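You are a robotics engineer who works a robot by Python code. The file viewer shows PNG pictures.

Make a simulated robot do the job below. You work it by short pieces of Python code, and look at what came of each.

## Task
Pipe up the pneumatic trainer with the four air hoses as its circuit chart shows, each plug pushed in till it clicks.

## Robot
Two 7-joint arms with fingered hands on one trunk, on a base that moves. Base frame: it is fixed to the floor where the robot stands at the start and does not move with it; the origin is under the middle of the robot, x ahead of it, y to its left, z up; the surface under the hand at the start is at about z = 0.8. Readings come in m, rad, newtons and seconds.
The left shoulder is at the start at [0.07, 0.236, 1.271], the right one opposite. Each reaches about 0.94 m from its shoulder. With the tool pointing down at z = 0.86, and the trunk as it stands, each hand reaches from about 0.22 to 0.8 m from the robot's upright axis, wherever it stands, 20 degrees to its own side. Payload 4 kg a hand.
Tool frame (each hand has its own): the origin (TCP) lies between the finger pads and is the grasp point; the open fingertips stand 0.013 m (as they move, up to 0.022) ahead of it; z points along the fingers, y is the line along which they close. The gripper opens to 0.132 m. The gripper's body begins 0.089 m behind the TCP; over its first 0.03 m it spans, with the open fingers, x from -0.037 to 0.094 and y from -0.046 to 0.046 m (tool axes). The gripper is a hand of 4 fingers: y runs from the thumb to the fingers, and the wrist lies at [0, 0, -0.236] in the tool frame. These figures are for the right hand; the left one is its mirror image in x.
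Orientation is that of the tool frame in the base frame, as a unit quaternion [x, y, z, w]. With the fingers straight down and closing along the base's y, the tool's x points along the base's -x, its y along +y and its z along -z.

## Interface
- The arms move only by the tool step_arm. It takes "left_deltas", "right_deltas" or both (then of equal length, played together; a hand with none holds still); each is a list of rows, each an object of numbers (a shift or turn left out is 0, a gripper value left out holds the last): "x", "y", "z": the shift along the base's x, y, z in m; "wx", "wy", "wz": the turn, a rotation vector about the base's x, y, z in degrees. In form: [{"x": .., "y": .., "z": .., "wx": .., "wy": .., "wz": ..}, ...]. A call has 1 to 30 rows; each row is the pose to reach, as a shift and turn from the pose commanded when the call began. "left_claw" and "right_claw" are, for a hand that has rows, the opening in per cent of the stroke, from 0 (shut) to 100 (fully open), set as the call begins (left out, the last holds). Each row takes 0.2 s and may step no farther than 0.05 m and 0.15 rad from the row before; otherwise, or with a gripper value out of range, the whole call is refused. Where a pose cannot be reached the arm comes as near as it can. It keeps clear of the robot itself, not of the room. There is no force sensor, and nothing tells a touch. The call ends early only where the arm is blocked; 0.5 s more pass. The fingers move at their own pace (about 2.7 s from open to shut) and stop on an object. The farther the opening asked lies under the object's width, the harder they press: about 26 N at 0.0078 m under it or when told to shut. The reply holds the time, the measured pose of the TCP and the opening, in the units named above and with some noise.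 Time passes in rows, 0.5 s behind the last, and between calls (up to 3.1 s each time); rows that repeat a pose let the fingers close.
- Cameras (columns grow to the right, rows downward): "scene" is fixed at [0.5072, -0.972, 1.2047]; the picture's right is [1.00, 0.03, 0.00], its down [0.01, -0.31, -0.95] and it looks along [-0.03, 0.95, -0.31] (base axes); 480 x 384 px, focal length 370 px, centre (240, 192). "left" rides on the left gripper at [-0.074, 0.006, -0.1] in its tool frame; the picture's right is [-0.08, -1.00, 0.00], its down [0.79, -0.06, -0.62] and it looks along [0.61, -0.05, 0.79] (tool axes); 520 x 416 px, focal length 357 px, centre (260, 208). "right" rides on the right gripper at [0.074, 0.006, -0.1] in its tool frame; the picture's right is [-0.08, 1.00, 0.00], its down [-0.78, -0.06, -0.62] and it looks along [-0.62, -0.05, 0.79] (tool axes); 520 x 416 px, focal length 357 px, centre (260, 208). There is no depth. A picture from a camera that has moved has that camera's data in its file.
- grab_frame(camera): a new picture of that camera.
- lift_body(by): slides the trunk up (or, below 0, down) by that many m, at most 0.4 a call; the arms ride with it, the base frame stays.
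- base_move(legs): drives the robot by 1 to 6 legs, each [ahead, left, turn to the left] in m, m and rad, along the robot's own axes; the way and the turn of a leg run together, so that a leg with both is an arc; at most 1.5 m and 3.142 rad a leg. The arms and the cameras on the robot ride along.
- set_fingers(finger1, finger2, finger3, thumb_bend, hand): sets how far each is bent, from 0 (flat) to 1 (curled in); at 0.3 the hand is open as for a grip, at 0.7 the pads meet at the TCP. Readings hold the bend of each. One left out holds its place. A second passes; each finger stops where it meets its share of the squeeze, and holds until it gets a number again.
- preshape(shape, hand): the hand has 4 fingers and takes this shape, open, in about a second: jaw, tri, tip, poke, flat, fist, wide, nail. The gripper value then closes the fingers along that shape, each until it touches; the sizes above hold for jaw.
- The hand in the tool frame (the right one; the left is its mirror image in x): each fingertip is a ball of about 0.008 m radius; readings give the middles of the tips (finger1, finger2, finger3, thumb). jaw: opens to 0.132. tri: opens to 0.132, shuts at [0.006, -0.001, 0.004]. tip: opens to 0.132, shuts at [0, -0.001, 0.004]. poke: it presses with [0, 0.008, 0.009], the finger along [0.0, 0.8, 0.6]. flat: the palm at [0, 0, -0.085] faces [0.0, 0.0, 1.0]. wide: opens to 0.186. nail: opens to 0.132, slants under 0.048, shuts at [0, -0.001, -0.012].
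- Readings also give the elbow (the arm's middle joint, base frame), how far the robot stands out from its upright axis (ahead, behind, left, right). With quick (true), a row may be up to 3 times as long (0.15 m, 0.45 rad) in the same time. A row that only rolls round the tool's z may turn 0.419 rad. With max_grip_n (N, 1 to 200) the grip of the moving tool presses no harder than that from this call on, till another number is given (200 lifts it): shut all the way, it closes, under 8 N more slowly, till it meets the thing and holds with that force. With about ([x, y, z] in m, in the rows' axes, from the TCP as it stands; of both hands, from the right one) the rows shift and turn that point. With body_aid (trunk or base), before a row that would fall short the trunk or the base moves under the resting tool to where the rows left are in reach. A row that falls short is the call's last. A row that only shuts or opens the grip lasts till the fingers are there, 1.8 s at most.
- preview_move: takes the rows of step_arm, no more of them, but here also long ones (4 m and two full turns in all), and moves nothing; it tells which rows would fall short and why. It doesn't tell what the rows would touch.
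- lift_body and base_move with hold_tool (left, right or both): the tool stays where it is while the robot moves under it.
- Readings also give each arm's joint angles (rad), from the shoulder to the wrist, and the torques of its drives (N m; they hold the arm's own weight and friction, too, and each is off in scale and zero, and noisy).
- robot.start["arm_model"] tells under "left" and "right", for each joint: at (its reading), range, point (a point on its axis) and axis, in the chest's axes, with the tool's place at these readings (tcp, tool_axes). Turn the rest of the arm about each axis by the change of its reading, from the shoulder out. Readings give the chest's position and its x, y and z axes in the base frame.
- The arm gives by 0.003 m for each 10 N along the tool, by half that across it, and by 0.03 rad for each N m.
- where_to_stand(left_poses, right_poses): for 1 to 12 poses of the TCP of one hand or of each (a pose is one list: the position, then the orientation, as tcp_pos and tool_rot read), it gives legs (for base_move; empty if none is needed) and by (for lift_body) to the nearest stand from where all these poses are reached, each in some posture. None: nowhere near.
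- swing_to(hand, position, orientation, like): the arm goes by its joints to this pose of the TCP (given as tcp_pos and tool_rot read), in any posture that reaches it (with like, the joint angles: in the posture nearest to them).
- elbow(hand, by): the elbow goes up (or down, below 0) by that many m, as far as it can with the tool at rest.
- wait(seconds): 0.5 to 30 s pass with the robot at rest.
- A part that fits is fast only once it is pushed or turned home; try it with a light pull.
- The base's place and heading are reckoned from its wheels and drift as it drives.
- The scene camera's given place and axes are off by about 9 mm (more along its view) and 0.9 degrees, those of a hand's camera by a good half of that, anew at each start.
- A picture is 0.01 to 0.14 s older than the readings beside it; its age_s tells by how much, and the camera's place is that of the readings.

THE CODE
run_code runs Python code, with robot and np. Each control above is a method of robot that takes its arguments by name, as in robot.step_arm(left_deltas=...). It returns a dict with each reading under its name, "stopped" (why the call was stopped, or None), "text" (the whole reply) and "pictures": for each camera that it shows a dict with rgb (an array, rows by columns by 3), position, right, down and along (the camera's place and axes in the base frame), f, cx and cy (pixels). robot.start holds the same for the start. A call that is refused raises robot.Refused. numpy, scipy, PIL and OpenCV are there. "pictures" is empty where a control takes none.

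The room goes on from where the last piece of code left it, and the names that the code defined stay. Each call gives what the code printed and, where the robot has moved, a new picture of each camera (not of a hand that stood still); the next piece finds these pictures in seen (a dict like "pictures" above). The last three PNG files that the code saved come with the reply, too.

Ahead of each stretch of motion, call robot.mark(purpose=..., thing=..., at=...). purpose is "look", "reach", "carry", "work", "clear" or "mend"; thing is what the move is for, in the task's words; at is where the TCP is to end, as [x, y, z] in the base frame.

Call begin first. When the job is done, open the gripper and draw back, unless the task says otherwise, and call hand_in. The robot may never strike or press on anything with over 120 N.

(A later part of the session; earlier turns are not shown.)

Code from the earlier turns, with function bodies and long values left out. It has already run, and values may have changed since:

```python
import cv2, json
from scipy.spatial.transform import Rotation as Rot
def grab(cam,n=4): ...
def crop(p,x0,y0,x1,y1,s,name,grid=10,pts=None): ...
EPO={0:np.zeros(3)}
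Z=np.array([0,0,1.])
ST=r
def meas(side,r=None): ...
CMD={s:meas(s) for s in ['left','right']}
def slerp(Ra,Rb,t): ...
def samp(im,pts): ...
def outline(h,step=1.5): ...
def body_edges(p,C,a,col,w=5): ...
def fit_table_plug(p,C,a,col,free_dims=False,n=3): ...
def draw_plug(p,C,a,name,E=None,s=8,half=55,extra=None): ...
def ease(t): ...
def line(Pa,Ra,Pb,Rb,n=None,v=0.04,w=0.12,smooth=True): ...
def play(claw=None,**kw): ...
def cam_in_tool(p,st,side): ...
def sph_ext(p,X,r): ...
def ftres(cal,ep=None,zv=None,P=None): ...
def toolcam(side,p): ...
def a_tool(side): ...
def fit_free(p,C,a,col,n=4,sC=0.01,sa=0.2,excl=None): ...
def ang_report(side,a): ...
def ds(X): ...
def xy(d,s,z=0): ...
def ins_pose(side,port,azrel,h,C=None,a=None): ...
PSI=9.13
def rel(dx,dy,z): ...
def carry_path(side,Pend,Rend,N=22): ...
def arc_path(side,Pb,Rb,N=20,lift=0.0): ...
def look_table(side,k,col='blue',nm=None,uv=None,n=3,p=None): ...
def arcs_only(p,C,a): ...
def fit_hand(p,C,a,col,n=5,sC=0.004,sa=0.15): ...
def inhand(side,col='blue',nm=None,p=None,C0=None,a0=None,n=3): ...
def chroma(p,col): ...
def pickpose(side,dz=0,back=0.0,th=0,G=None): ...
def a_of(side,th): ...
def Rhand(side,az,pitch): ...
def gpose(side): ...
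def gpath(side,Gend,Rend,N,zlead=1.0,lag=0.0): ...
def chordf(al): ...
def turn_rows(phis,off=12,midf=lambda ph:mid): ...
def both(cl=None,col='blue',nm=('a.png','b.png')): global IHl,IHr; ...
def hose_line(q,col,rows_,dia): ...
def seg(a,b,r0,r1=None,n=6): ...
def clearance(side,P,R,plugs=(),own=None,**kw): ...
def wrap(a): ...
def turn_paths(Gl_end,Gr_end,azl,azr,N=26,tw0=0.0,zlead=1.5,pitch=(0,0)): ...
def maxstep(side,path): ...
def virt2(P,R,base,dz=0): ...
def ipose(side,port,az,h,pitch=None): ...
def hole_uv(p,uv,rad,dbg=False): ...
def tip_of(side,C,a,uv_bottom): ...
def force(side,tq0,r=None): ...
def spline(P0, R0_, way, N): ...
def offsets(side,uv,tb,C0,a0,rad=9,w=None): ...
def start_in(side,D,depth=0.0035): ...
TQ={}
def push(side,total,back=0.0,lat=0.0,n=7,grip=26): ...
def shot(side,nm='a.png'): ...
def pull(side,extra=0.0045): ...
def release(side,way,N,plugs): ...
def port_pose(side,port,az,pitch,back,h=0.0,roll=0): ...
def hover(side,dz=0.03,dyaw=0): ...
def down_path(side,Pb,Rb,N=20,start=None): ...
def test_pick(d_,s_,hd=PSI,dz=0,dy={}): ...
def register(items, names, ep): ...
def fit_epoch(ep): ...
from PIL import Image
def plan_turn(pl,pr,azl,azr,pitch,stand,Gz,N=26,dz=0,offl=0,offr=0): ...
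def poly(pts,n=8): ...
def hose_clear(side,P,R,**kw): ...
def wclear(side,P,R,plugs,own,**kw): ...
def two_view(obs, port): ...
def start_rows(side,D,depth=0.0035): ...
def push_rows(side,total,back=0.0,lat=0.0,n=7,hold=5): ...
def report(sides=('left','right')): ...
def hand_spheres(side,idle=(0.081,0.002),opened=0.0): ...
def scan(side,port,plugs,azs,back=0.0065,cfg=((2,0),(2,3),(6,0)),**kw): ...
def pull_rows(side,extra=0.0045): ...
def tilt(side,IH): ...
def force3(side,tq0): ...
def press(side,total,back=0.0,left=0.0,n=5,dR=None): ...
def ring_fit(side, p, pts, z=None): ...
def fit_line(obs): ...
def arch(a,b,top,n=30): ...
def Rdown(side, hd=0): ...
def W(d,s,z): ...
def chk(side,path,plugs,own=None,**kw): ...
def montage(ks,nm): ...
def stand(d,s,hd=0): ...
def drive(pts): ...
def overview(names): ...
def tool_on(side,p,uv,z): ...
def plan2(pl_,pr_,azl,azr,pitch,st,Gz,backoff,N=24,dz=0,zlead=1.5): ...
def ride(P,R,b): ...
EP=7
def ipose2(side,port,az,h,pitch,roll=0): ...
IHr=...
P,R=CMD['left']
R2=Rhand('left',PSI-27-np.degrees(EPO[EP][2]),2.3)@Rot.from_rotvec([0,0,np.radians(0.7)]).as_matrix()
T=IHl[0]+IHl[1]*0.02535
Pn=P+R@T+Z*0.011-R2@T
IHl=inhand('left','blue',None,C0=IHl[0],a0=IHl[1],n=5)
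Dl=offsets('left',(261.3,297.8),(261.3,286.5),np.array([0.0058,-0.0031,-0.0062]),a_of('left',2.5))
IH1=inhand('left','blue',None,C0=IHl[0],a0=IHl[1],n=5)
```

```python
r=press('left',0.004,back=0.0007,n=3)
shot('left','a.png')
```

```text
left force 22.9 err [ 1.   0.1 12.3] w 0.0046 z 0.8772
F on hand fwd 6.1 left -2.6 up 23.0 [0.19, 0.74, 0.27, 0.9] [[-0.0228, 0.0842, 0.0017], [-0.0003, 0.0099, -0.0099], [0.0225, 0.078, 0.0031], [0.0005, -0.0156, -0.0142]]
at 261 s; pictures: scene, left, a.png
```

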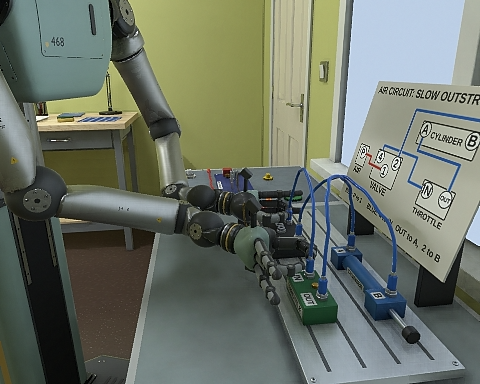

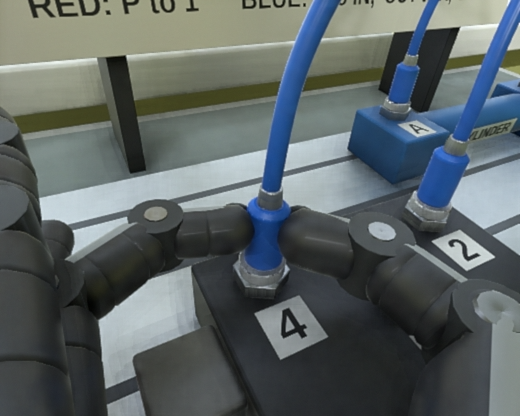

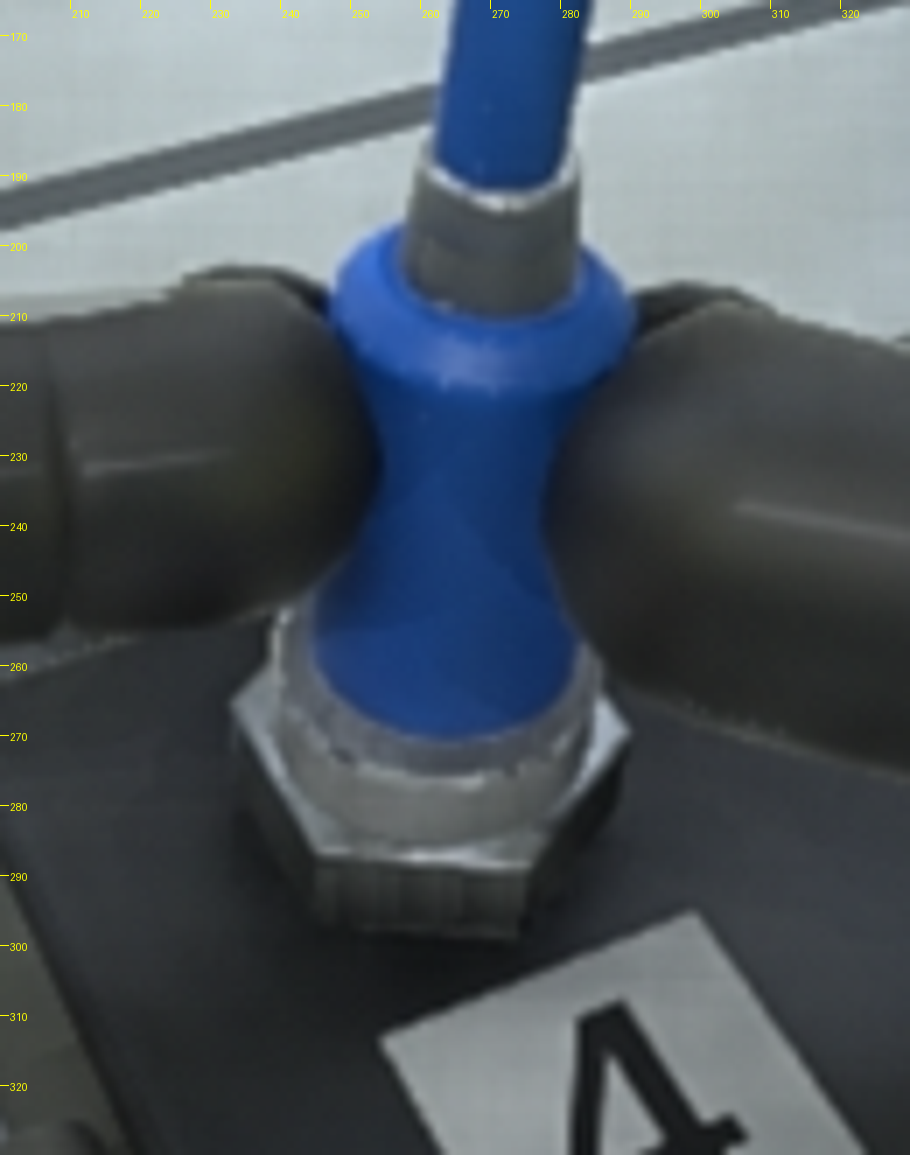

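```python
robot.mark(purpose='work',thing='blue hose plug in port 4 (pull test)',at=meas('left')[0].tolist())
r=play(left=pull_rows('left',0.0075)); report(['left']); print(force3('left',TQ['left']))
shot('left','a.png')
```

```text
left force -3.7 err [ 0.3  0.5 -0.3] w 0.0041 z 0.8844
F on hand fwd -2.5 left 1.1 up -3.8
at 262 s; pictures: scene, left, a.png
```

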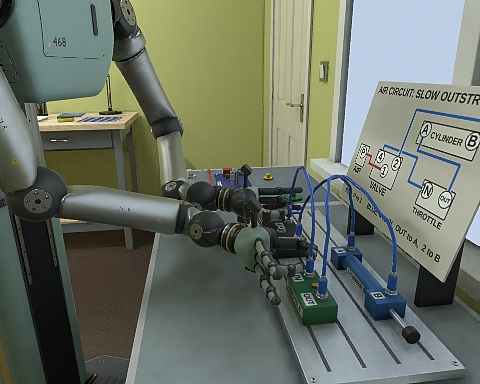

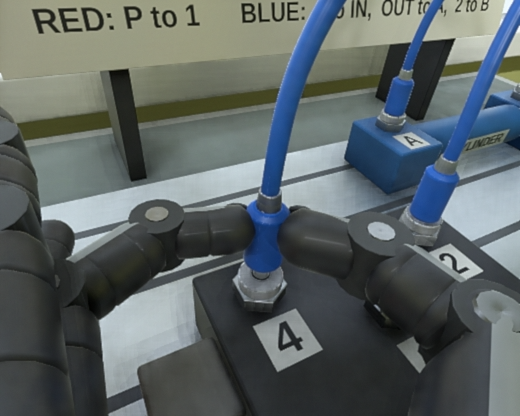

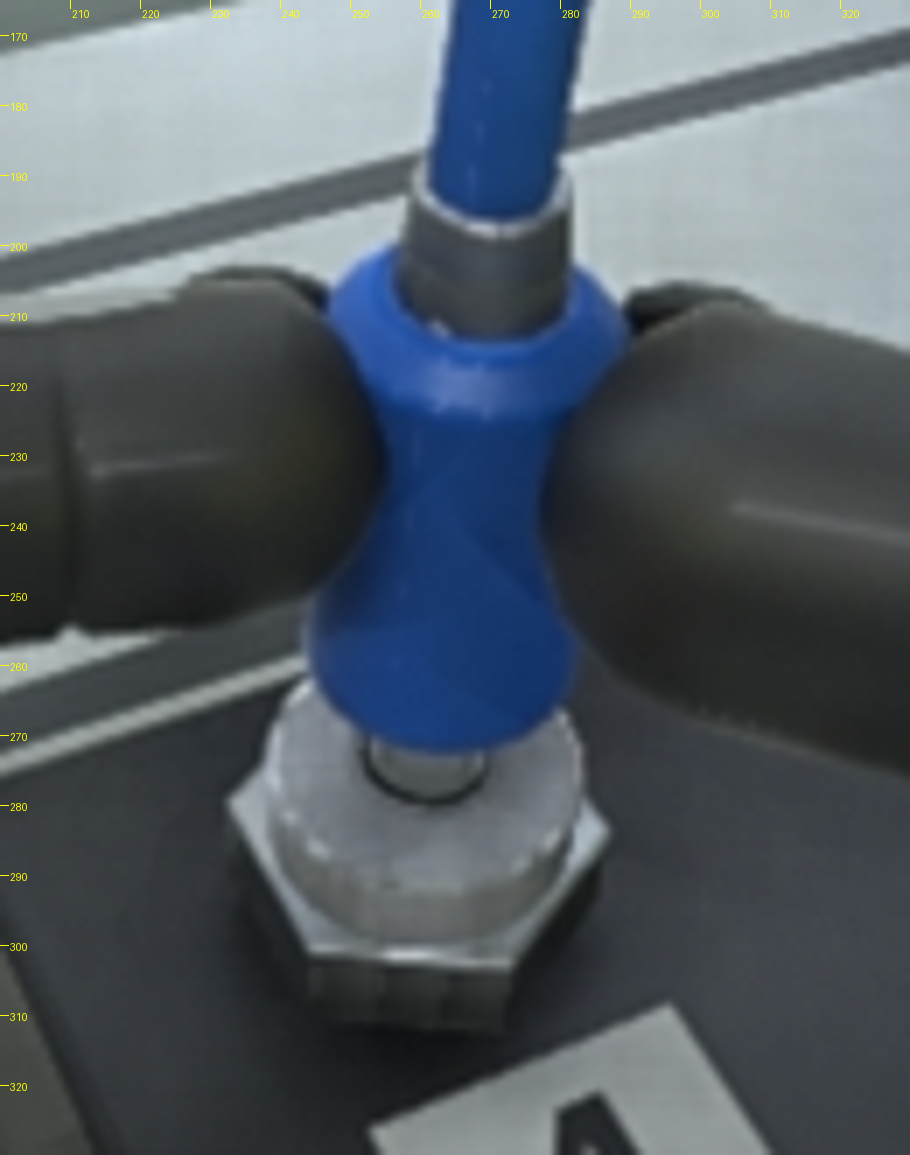

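```python
P,R=CMD['right']; Pn=P-Z*0.001
robot.mark(purpose='work',thing='blue hose plug in port IN (pull test)',at=Pn.tolist())
TQ['right']=np.array(ST['right_joint torques'])
r=play(claw={'right':0},right=[(Pn,R)]*9+[(Pn+Z*z,R) for z in [0.003,0.0055]],max_grip_n=26); report(['right']); print(force3('right',TQ['right']))
pa=shot('right','a.png')
```

```text
right force -5.9 err [ 0.1 -0.2 -0.8] w 0.0053 z 0.8829
F on hand fwd -1.7 left 0.5 up -5.8
at 265 s; pictures: scene, right, a.png
```

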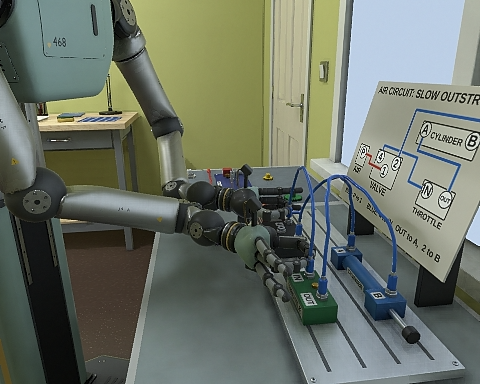

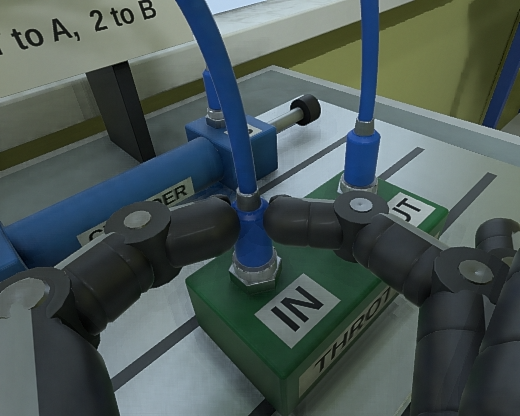

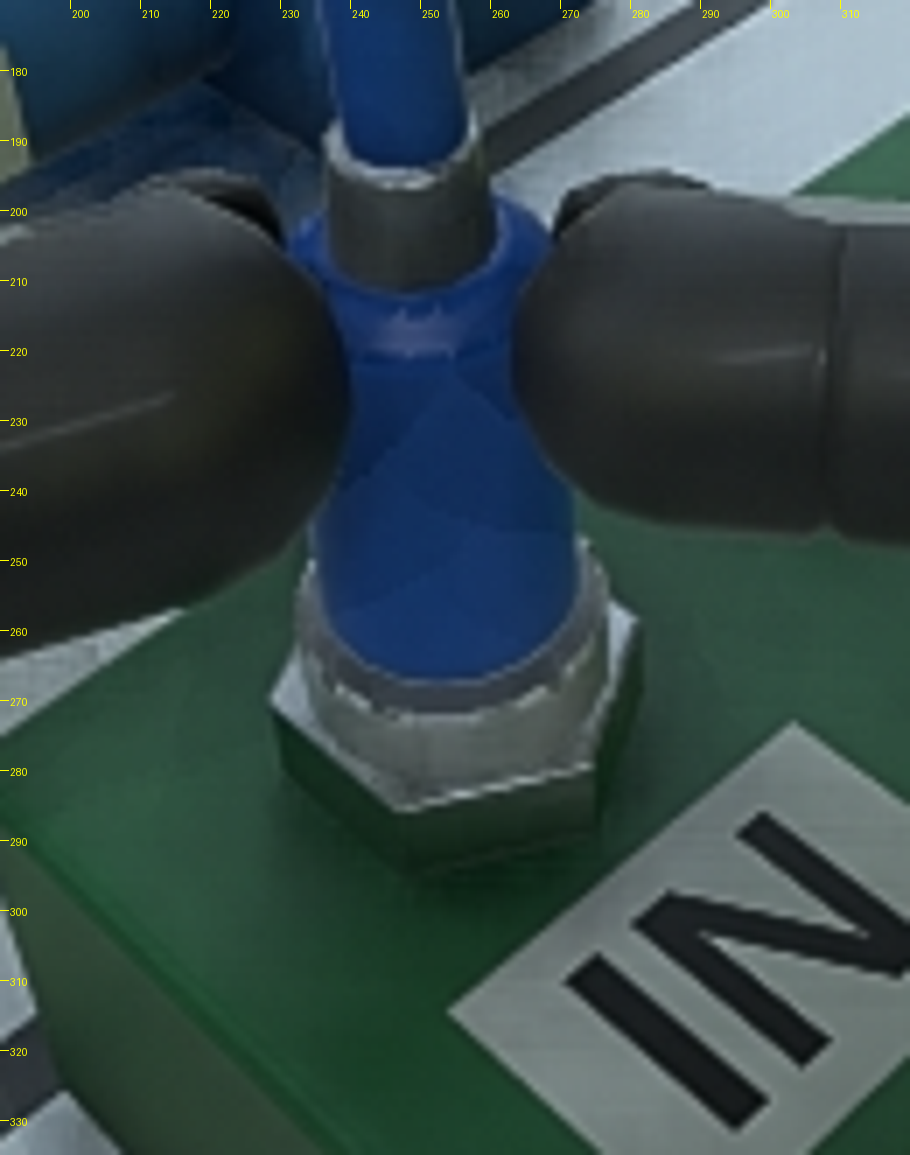

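```python
P,R=CMD['right']
r=play(right=[(P,R)]*2+[(P+Z*z,R) for z in [0.002,0.0042]],max_grip_n=26); report(['right']); print(force3('right',TQ['right']))
pa=shot('right','a.png')
```

```text
right force -9.3 err [-0.3 -0.3 -2.4] w 0.0038 z 0.8855
F on hand fwd -1.7 left -0.0 up -9.2
at 266 s; pictures: scene, right, a.png
```

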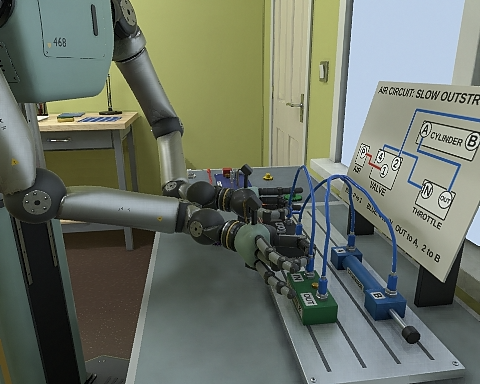

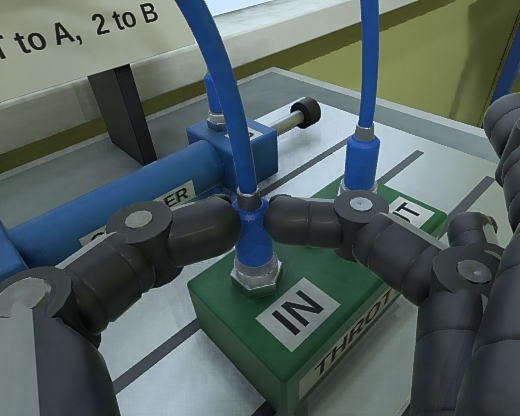

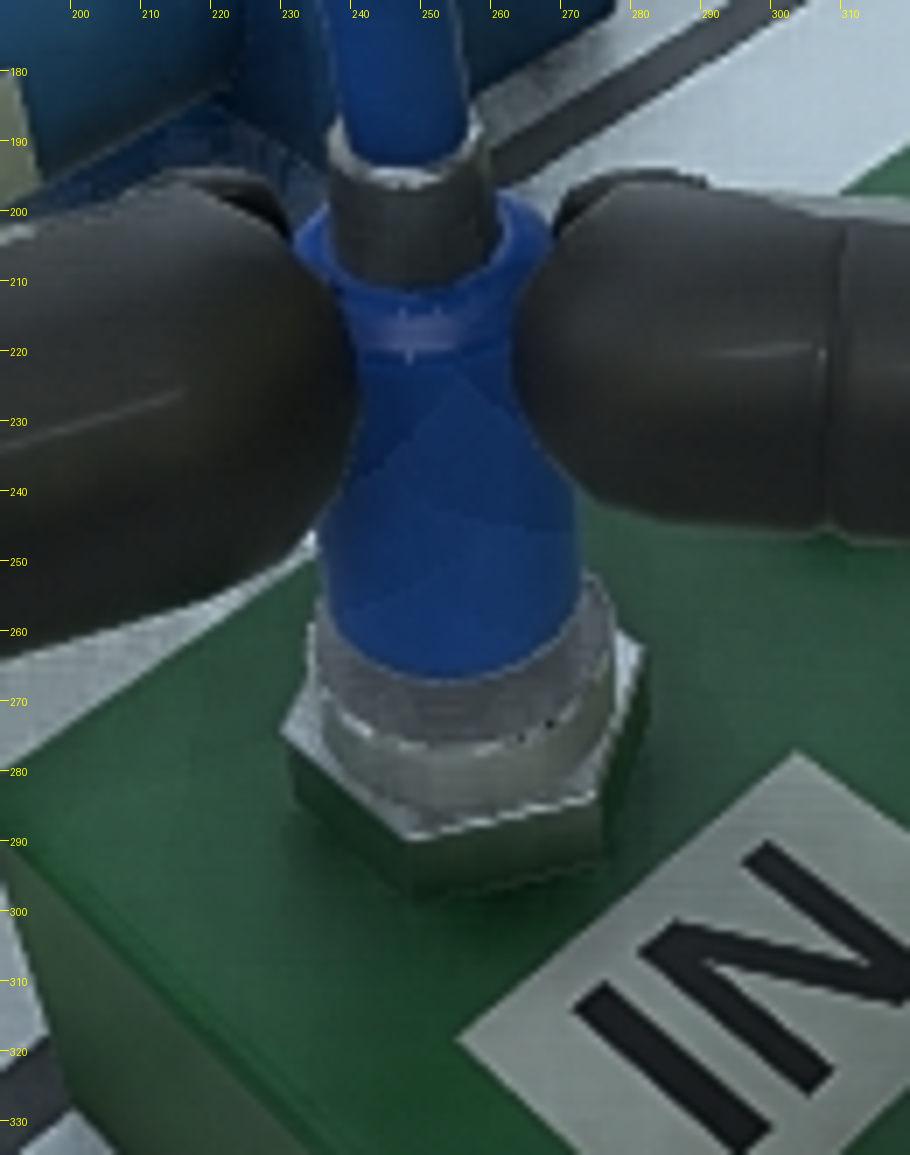

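```python
LOG=[]
def track(side,p):
    g=p['rgb'].astype(float); u=264 if side=='left' else 254
    col=g[:,u-3:u+4].mean(1); b=col[:,2]-col[:,0]; rr=col[:,0]-col[:,2]
    c=b if COL=='blue' else rr; v=240
    while v<300 and c[v]>0.5*np.median(c[235:250]): v+=1
    th=0.5*np.median(c[235:250]); vb=v-1+(c[v-1]-th)/(c[v-1]-c[v]+1e-9)+0.5
    return vb
COL='blue'
def logstep(side,tag):
    p=grab(side,2); f=force(side,TQ[side]); LOG.append((tag,side,f,meas(side)[0][2],CMD[side][0][2],p))
    print(tag,'F %.1f'%f,'z %.4f cmd %.4f'%(meas(side)[0][2],CMD[side][0][2]),'bottom px %.1f'%track(side,p),force3(side,TQ[side]))
def sheet(L,nm,x0=235,x1=295,y0=250,y1=315,k=4,per=5):
    ims=[]
    for tag,side,f,z,c,p in L:
        dx=0 if side=='left' else -10; dy=0 if side=='left' else -6
        im=cv2.resize(p['rgb'][y0+dy:y1+dy,x0+dx:x1+dx],None,fx=k,fy=k,interpolation=cv2.INTER_CUBIC); cv2.putText(im,'%s %.0fN'%(tag,f),(2,14),0,0.5,(255,255,0),1); ims.append(im)
    while len(ims)%per: ims.append(ims[0]*0)
    Image.fromarray(np.vstack([np.hstack(ims[i:i+per]) for i in range(0,len(ims),per)])).save(nm)
P,R=CMD['left']; Pr,Rr=CMD['right']; P4=P.copy()
robot.mark(purpose='mend',thing='blue hose plug in port 4',at=(P+Z*0.016).tolist())
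r=play(left=[(P+Z*z,R) for z in [0.005,0.011,0.016]],right=[(Pr-Z*z,Rr) for z in [0.002,0.004,0.004]]); report()
TQ['left']=np.array(ST['left_joint torques'])
IHl=inhand('left','blue',None,C0=IHl[0],a0=IHl[1],n=5); tilt('left',IHl); crop(IHl[2],200,185,330,365,6,'a.png')
```

```text
left force -0.1 err [-2.   0.6  0.5] w 0.0039 z 0.9012
right force 3.3 err [ 0.  -0.5  1.8] w 0.0037 z 0.8857
left C [ 0.0057 -0.0026 -0.0069] lean 2.0 side -0.9 res 0.05 48 px [265.7 235.9] tip px [260.9 283.1]
pitch 2.5 roll 0.8 stem fwd -0.5 left -0.2
at 267 s; pictures: scene, right, left, a.png
```

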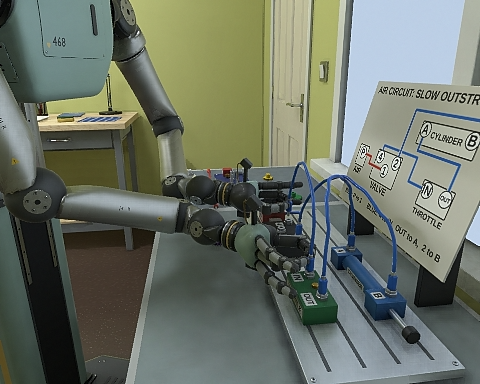

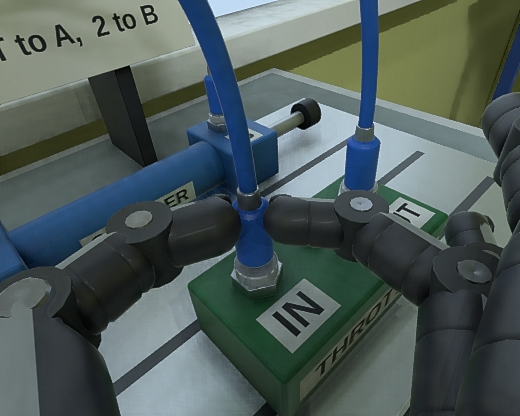

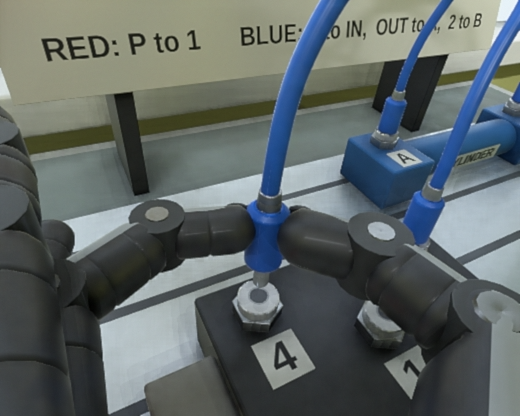

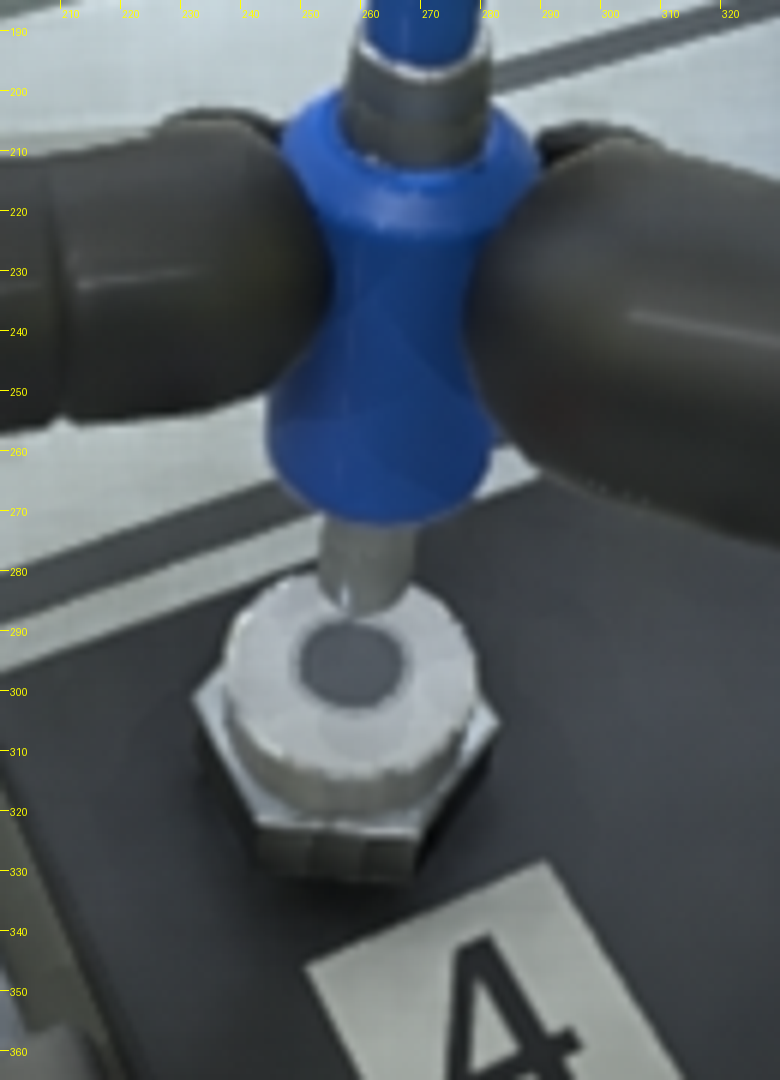

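```python
Dl=offsets('left',(258.5,295.7),(260.5,287.8),np.array([0.0058,-0.0026,-0.0064]),a_of('left',2.3))
robot.mark(purpose='work',thing='blue hose plug into port 4',at=(CMD['left'][0]+Dl-Z*0.0145).tolist())
LOG=[]
r=play(left=start_rows('left',Dl,0.005)); logstep('left','5')
for k in range(1,8):
    P,R=CMD['left']; r=play(left=[(P-Z*0.003,R)]); logstep('left','%d'%(5+3*k))
    if LOG[-1][2]>24: break
sheet(LOG,'a.png')
```

```text
left hole px [258.9 293.6 265.4] ring px expected 41.4 tip [ 0.0314 -0.0029 -0.0056] model [ 0.0311 -0.0026 -0.0054] hole-tip [ 1.3 -0.3 -8.6]
5 F 2.6 z 0.8888 cmd 0.8871 bottom px 273.1 F on hand fwd 1.4 left -0.6 up 2.6
8 F 3.4 z 0.8873 cmd 0.8841 bottom px 273.1 F on hand fwd 0.7 left -0.1 up 3.4
11 F 5.7 z 0.8848 cmd 0.8811 bottom px 273.2 F on hand fwd 2.0 left -1.3 up 5.9
14 F 10.8 z 0.8838 cmd 0.8781 bottom px 272.7 F on hand fwd 1.0 left -1.0 up 11.0
17 F 13.2 z 0.8813 cmd 0.8751 bottom px 272.1 F on hand fwd 0.8 left -2.0 up 13.7
20 F 15.9 z 0.8803 cmd 0.8721 bottom px 271.7 F on hand fwd 2.5 left -2.6 up 16.3
23 F 16.1 z 0.8770 cmd 0.8691 bottom px 271.7 F on hand fwd 2.7 left -2.9 up 16.6
26 F 20.5 z 0.8773 cmd 0.8661 bottom px 271.8 F on hand fwd 3.0 left -3.6 up 21.1
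at 272 s; pictures: scene, left, a.png
```

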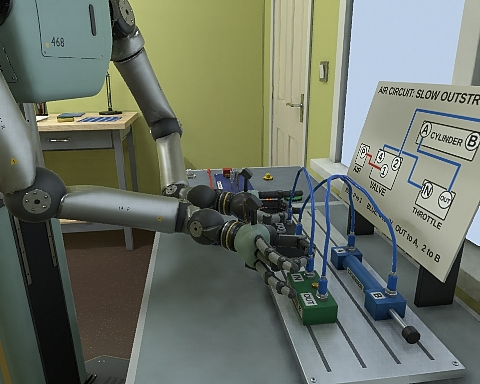

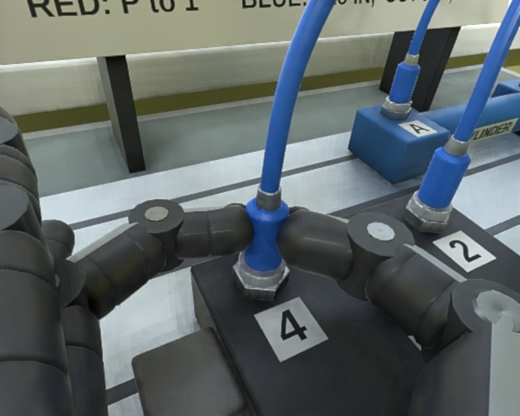

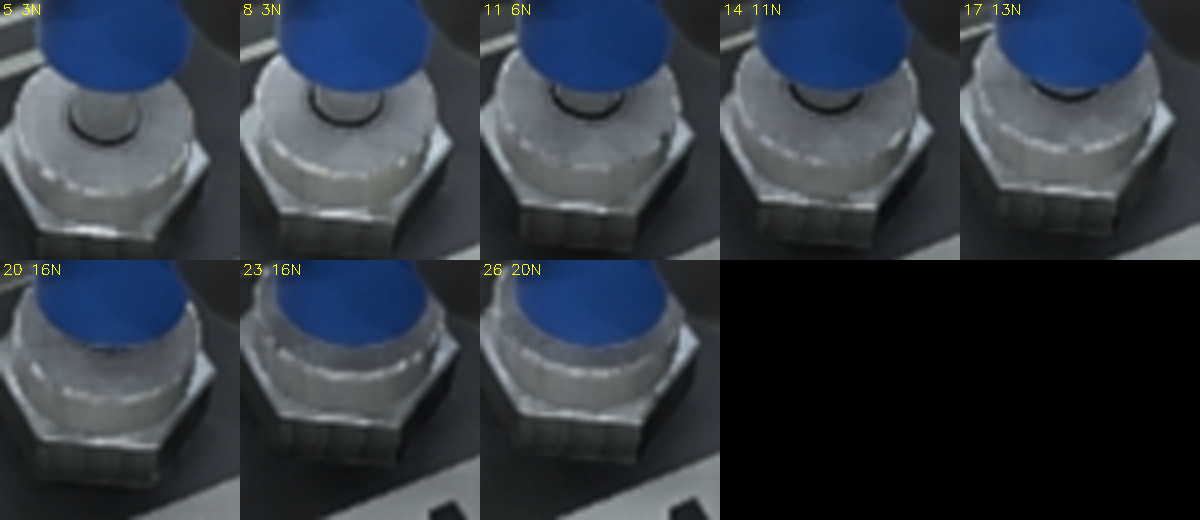

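```python
for k in range(1,4):
    P,R=CMD['left']; r=play(left=[(P-Z*0.003,R)]); logstep('left','%d'%(26+3*k))
    if LOG[-1][2]>36 or track('left',LOG[-1][5])<267: break
sheet(LOG[-5:],'a.png',k=5,y1=305)
def gap(side,p):
    u=262 if side=='left' else 253; g=p['rgb'].astype(float).mean(2)[:,u-5:u+6].mean(1); vb=track(side,p); v0=int(vb)
    return round(vb,1),np.round(g[v0:v0+22]).astype(int).tolist()
for L in LOG[-6:]: print(L[0],gap('left',L[5]))
```

```text
29 F 23.8 z 0.8772 cmd 0.8631 bottom px 271.7 F on hand fwd 5.5 left -5.1 up 24.6
32 F 29.4 z 0.8769 cmd 0.8601 bottom px 271.1 F on hand fwd 4.5 left -5.2 up 30.4
35 F 34.5 z 0.8750 cmd 0.8571 bottom px 269.7 F on hand fwd 6.3 left -6.4 up 35.5
20 (np.float64(271.7), [76, 59, 67, 72, 81, 81, 83, 88, 97, 100, 101, 107, 113, 129, 121, 109, 105, 104, 104, 102, 99, 95])
23 (np.float64(271.7), [77, 81, 79, 75, 74, 73, 89, 134, 135, 107, 95, 94, 94, 93, 94, 90, 86, 101, 128, 122, 66, 41])
26 (np.float64(271.8), [85, 88, 85, 85, 83, 94, 135, 147, 121, 106, 105, 104, 103, 101, 100, 96, 109, 139, 149, 83, 49, 50])
29 (np.float64(271.7), [91, 91, 90, 89, 87, 104, 147, 143, 118, 109, 109, 108, 107, 106, 105, 101, 119, 145, 131, 75, 55, 56])
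32 (np.float64(271.1), [91, 83, 86, 87, 89, 101, 111, 109, 104, 102, 102, 101, 99, 98, 97, 102, 134, 155, 90, 47, 47, 45])
35 (np.float64(269.7), [82, 79, 76, 75, 73, 92, 138, 130, 109, 104, 106, 105, 104, 102, 99, 94, 96, 108, 95, 59, 50, 50])
at 273 s; pictures: scene, right, left, a.png
```

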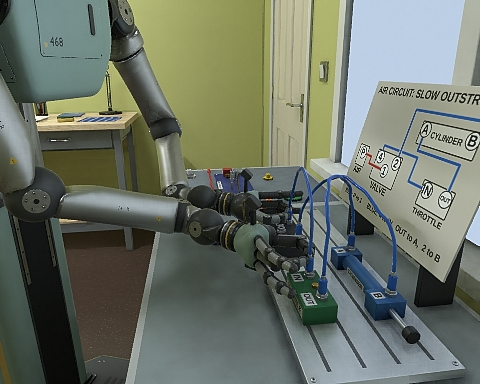

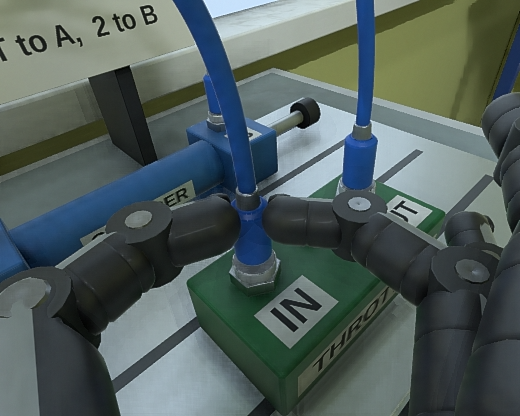

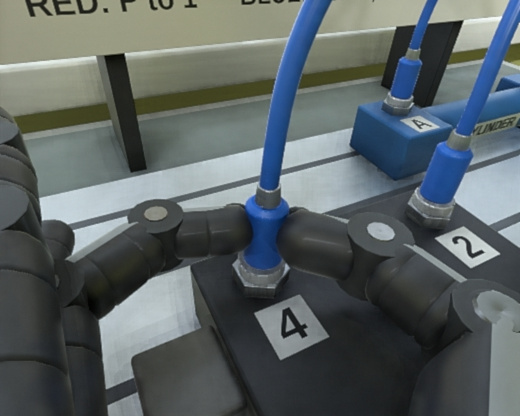

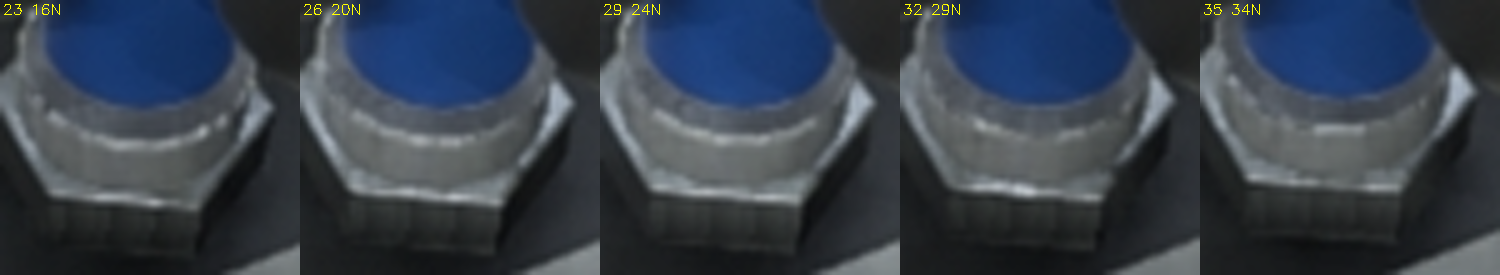

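```python
def gap(side,p):
    u=262 if side=='left' else 253; g=p['rgb'].astype(float).mean(2)[:,u-6:u+7].mean(1); vb=track(side,p); v0=int(vb)+2
    d=np.diff(g[v0:v0+11]); i=d.argmax(); w=np.clip(d[max(i-1,0):i+2],0,None); return round(float(v0+1+(w*np.arange(max(i-1,0),max(i-1,0)+len(w))).sum()/w.sum()-vb),1)
print([gap('left',L[5]) for L in LOG[-6:]])
LOG2=LOG; LOG=[]
robot.mark(purpose='work',thing='blue hose plug in port 4 (pull test)',at=meas('left')[0].tolist())
P,R=CMD['left']; r=play(left=[(P+Z*z,R) for z in [0.007,0.014,0.0205]]); logstep('left','0'); g0=gap('left',LOG[-1][5]); print(g0)
for k in range(1,9):
    P,R=CMD['left']; r=play(left=[(P+Z*0.0014,R)]); logstep('left','+%.1f'%(1.4*k)); g=gap('left',LOG[-1][5]); print(g)
    if LOG[-1][2]<-17 or g>g0+1.8: break
sheet(LOG,'a.png',k=4,y1=305)
```

```text
[2.9, 6.0, 5.2, 5.0, 5.1, 5.0]
0 F -5.1 z 0.8753 cmd 0.8776 bottom px 270.2 F on hand fwd 0.8 left -0.6 up -5.1
4.6
+1.4 F -8.1 z 0.8768 cmd 0.8790 bottom px 270.2 F on hand fwd -0.8 left -0.3 up -8.0
7.1
at 275 s; pictures: scene, right, left, a.png
```

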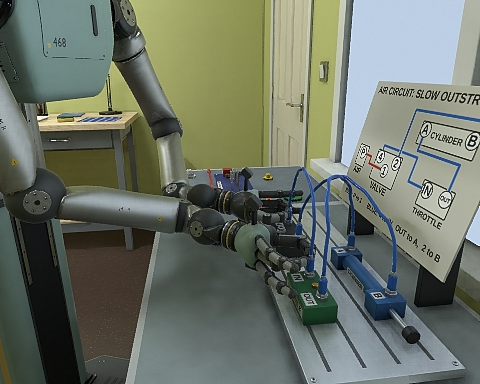

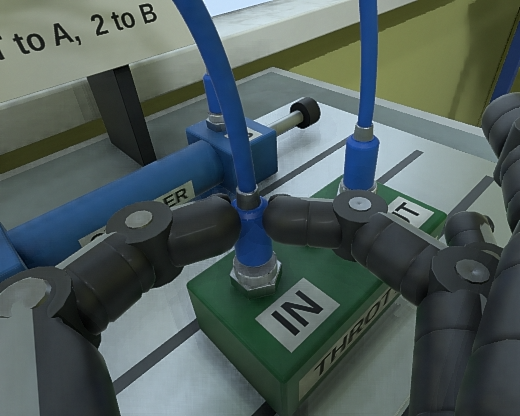

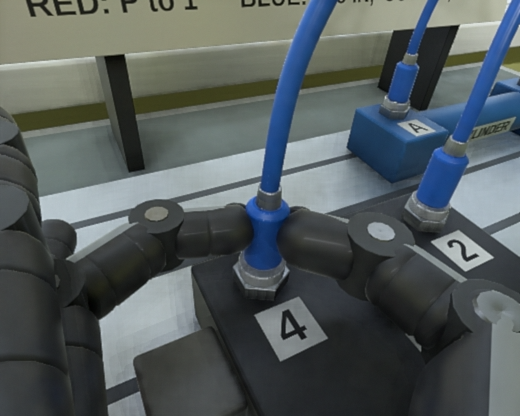

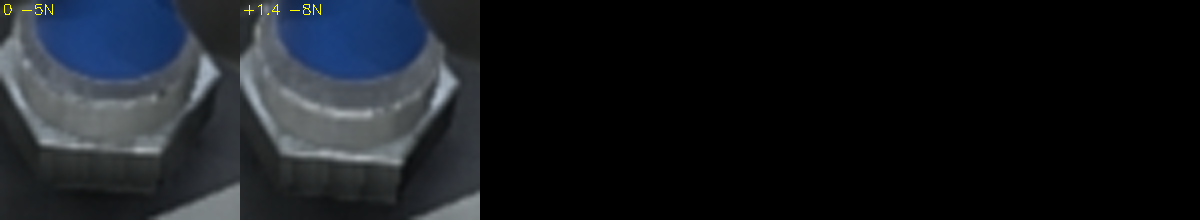

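```python
P,R=CMD['left']; Pr,Rr=CMD['right']
robot.mark(purpose='mend',thing='blue hose plugs in ports 4 and IN',at=(P+Z*0.023).tolist())
r=play(left=[(P+Z*0.0225*t,R) for t in [0.15,0.35,0.6,0.85,1]],right=[(Pr+Z*0.0245*t,Rr) for t in [0.15,0.35,0.6,0.85,1]]); report()
IHl=inhand('left','blue',None,C0=IHl[0],a0=IHl[1],n=5); tilt('left',IHl)
IHr=inhand('right','blue',None,C0=np.array([-0.009,-0.0036,-0.0068]),a0=IHr[1],n=5); tilt('right',IHr)
crop(IHl[2],200,185,330,365,6,'a.png'); crop(IHr[2],190,180,320,360,6,'b.png')
```

```text
left force -0.2 err [-0.8  0.8 -0.3] w 0.0041 z 0.9012
right force -0.2 err [ 1.2 -0.5 -0.9] w 0.0029 z 0.9075
left C [ 0.0029 -0.0022 -0.009 ] lean 4.3 side -0.7 res 0.06 53 px [265.4 233.7] tip px [260.3 280.3]
pitch 2.5 roll 0.7 stem fwd 1.8 left -0.1
right C [-0.0068 -0.0042 -0.0081] lean 7.5 side 0.6 res 0.06 36 px [251.4 231.5] tip px [257.7 273.2]
pitch 1.9 roll 0.2 stem fwd 5.6 left -0.8
at 276 s; pictures: scene, right, left, a.png, b.png
```

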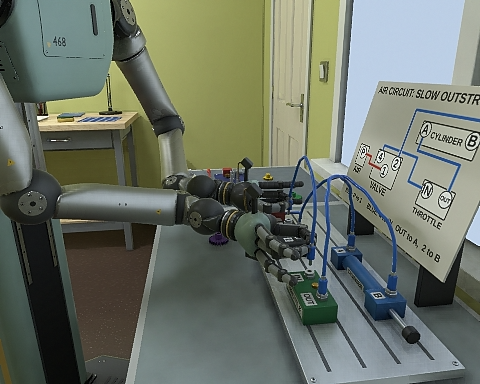

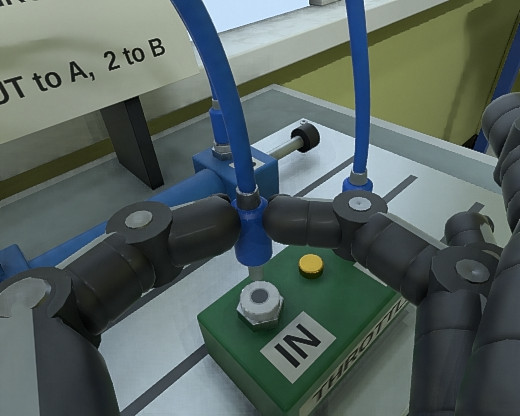

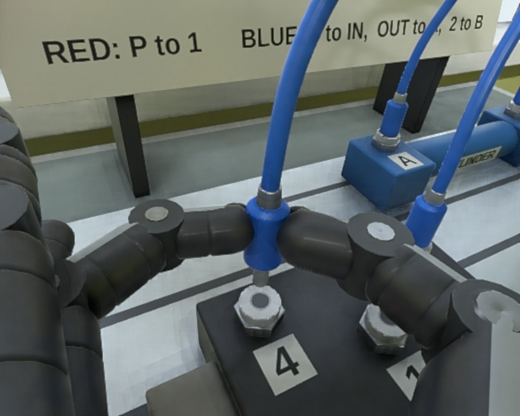

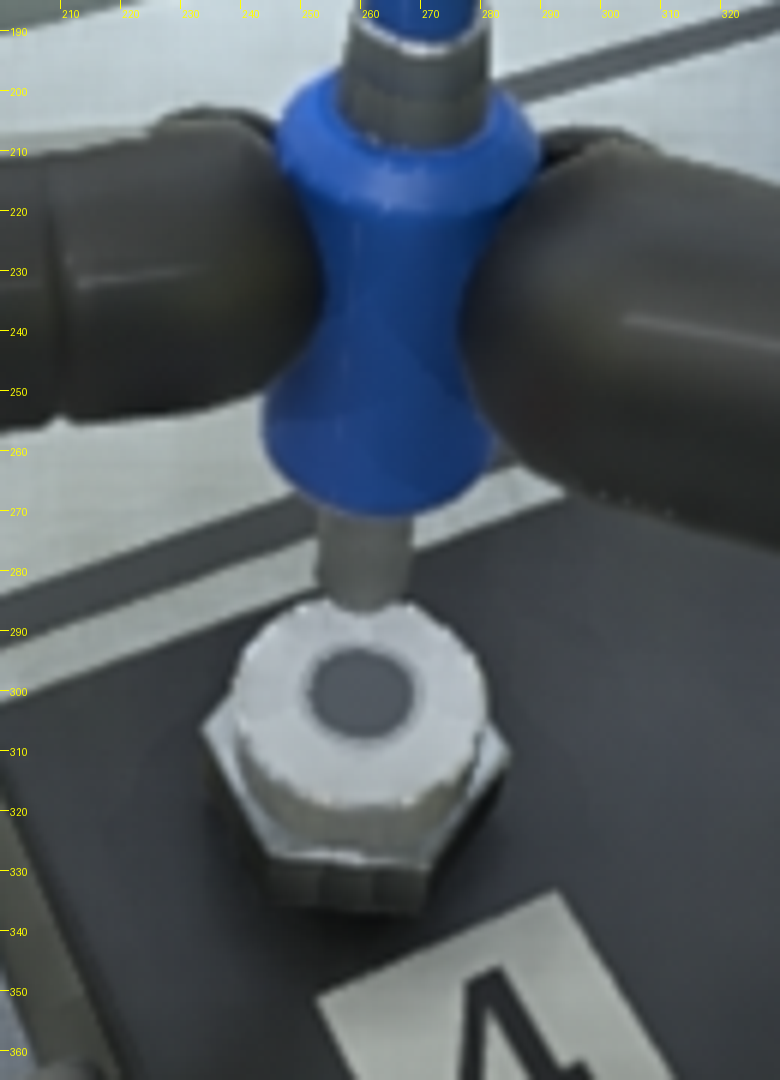

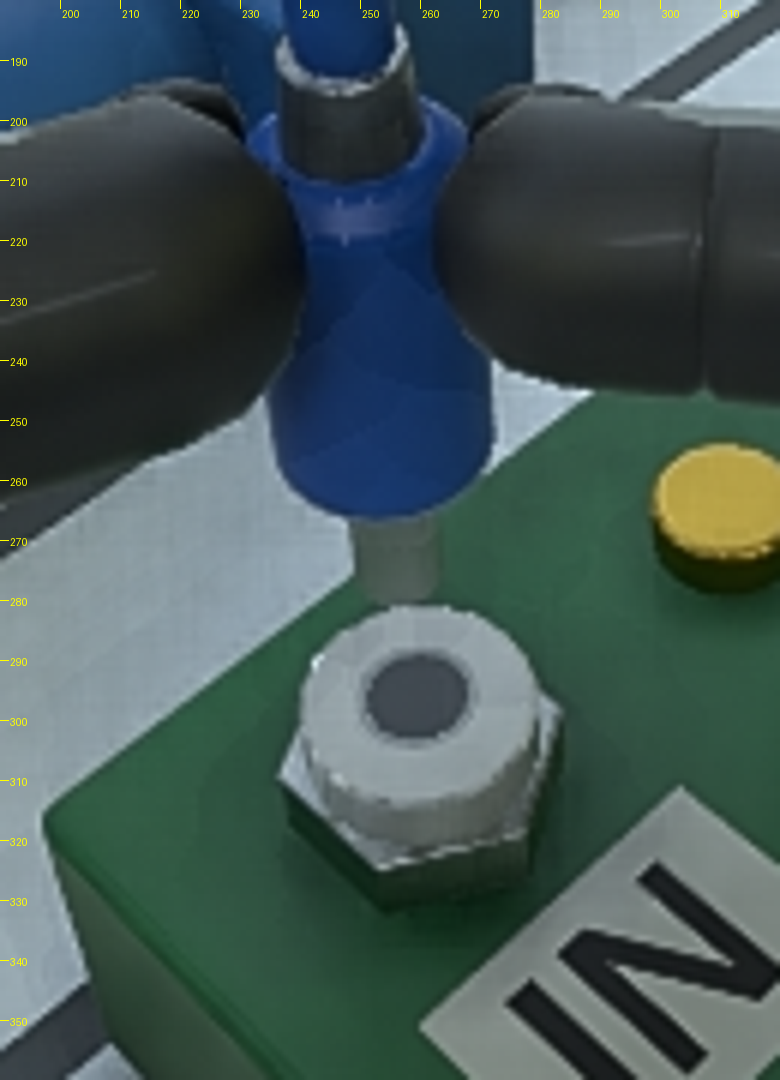

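```python
Dl=offsets('left',(260.2,300.5),(260.3,286.8),np.array([0.0048,-0.0024,-0.0066]),a_of('left',2.2))
Dr=offsets('right',(259.3,295.8),(256.3,280.8),np.array([-0.0084,-0.004,-0.0062]),a_of('right',3.5))
p=grab('scene',6); crop(p,290,240,335,285,16,'c.png')
robot.mark(purpose='work',thing='blue hose plugs into ports 4 and IN',at=(CMD['right'][0]+Dr-Z*0.0145).tolist())
for s in ['left','right']: TQ[s]=np.array(ST[s+'_joint torques'])
r=play(left=start_rows('left',Dl),right=start_rows('right',Dr)); report()
shot('left','a.png'); shot('right','b.png')
```

```text
left hole px [260.2 300.7 227.7] ring px expected 41.8 tip [ 0.0305 -0.0027 -0.0059] model [ 0.0301 -0.0024 -0.0056] hole-tip [ -1.3  -0.3 -10.3]
right hole px [259.6 296.1 207. ] ring px expected 39.6 tip [-0.0337 -0.0046 -0.0047] model [-0.0337 -0.004  -0.0047] hole-tip [  0.3  -0.6 -14. ]
left force 0.8 err [0.4 0.4 0.9] w 0.0041 z 0.8886
right force 3.4 err [-0.5  0.1  1.1] w 0.0029 z 0.892
at 277 s; pictures: scene, right, left, c.png, a.png, b.png
```

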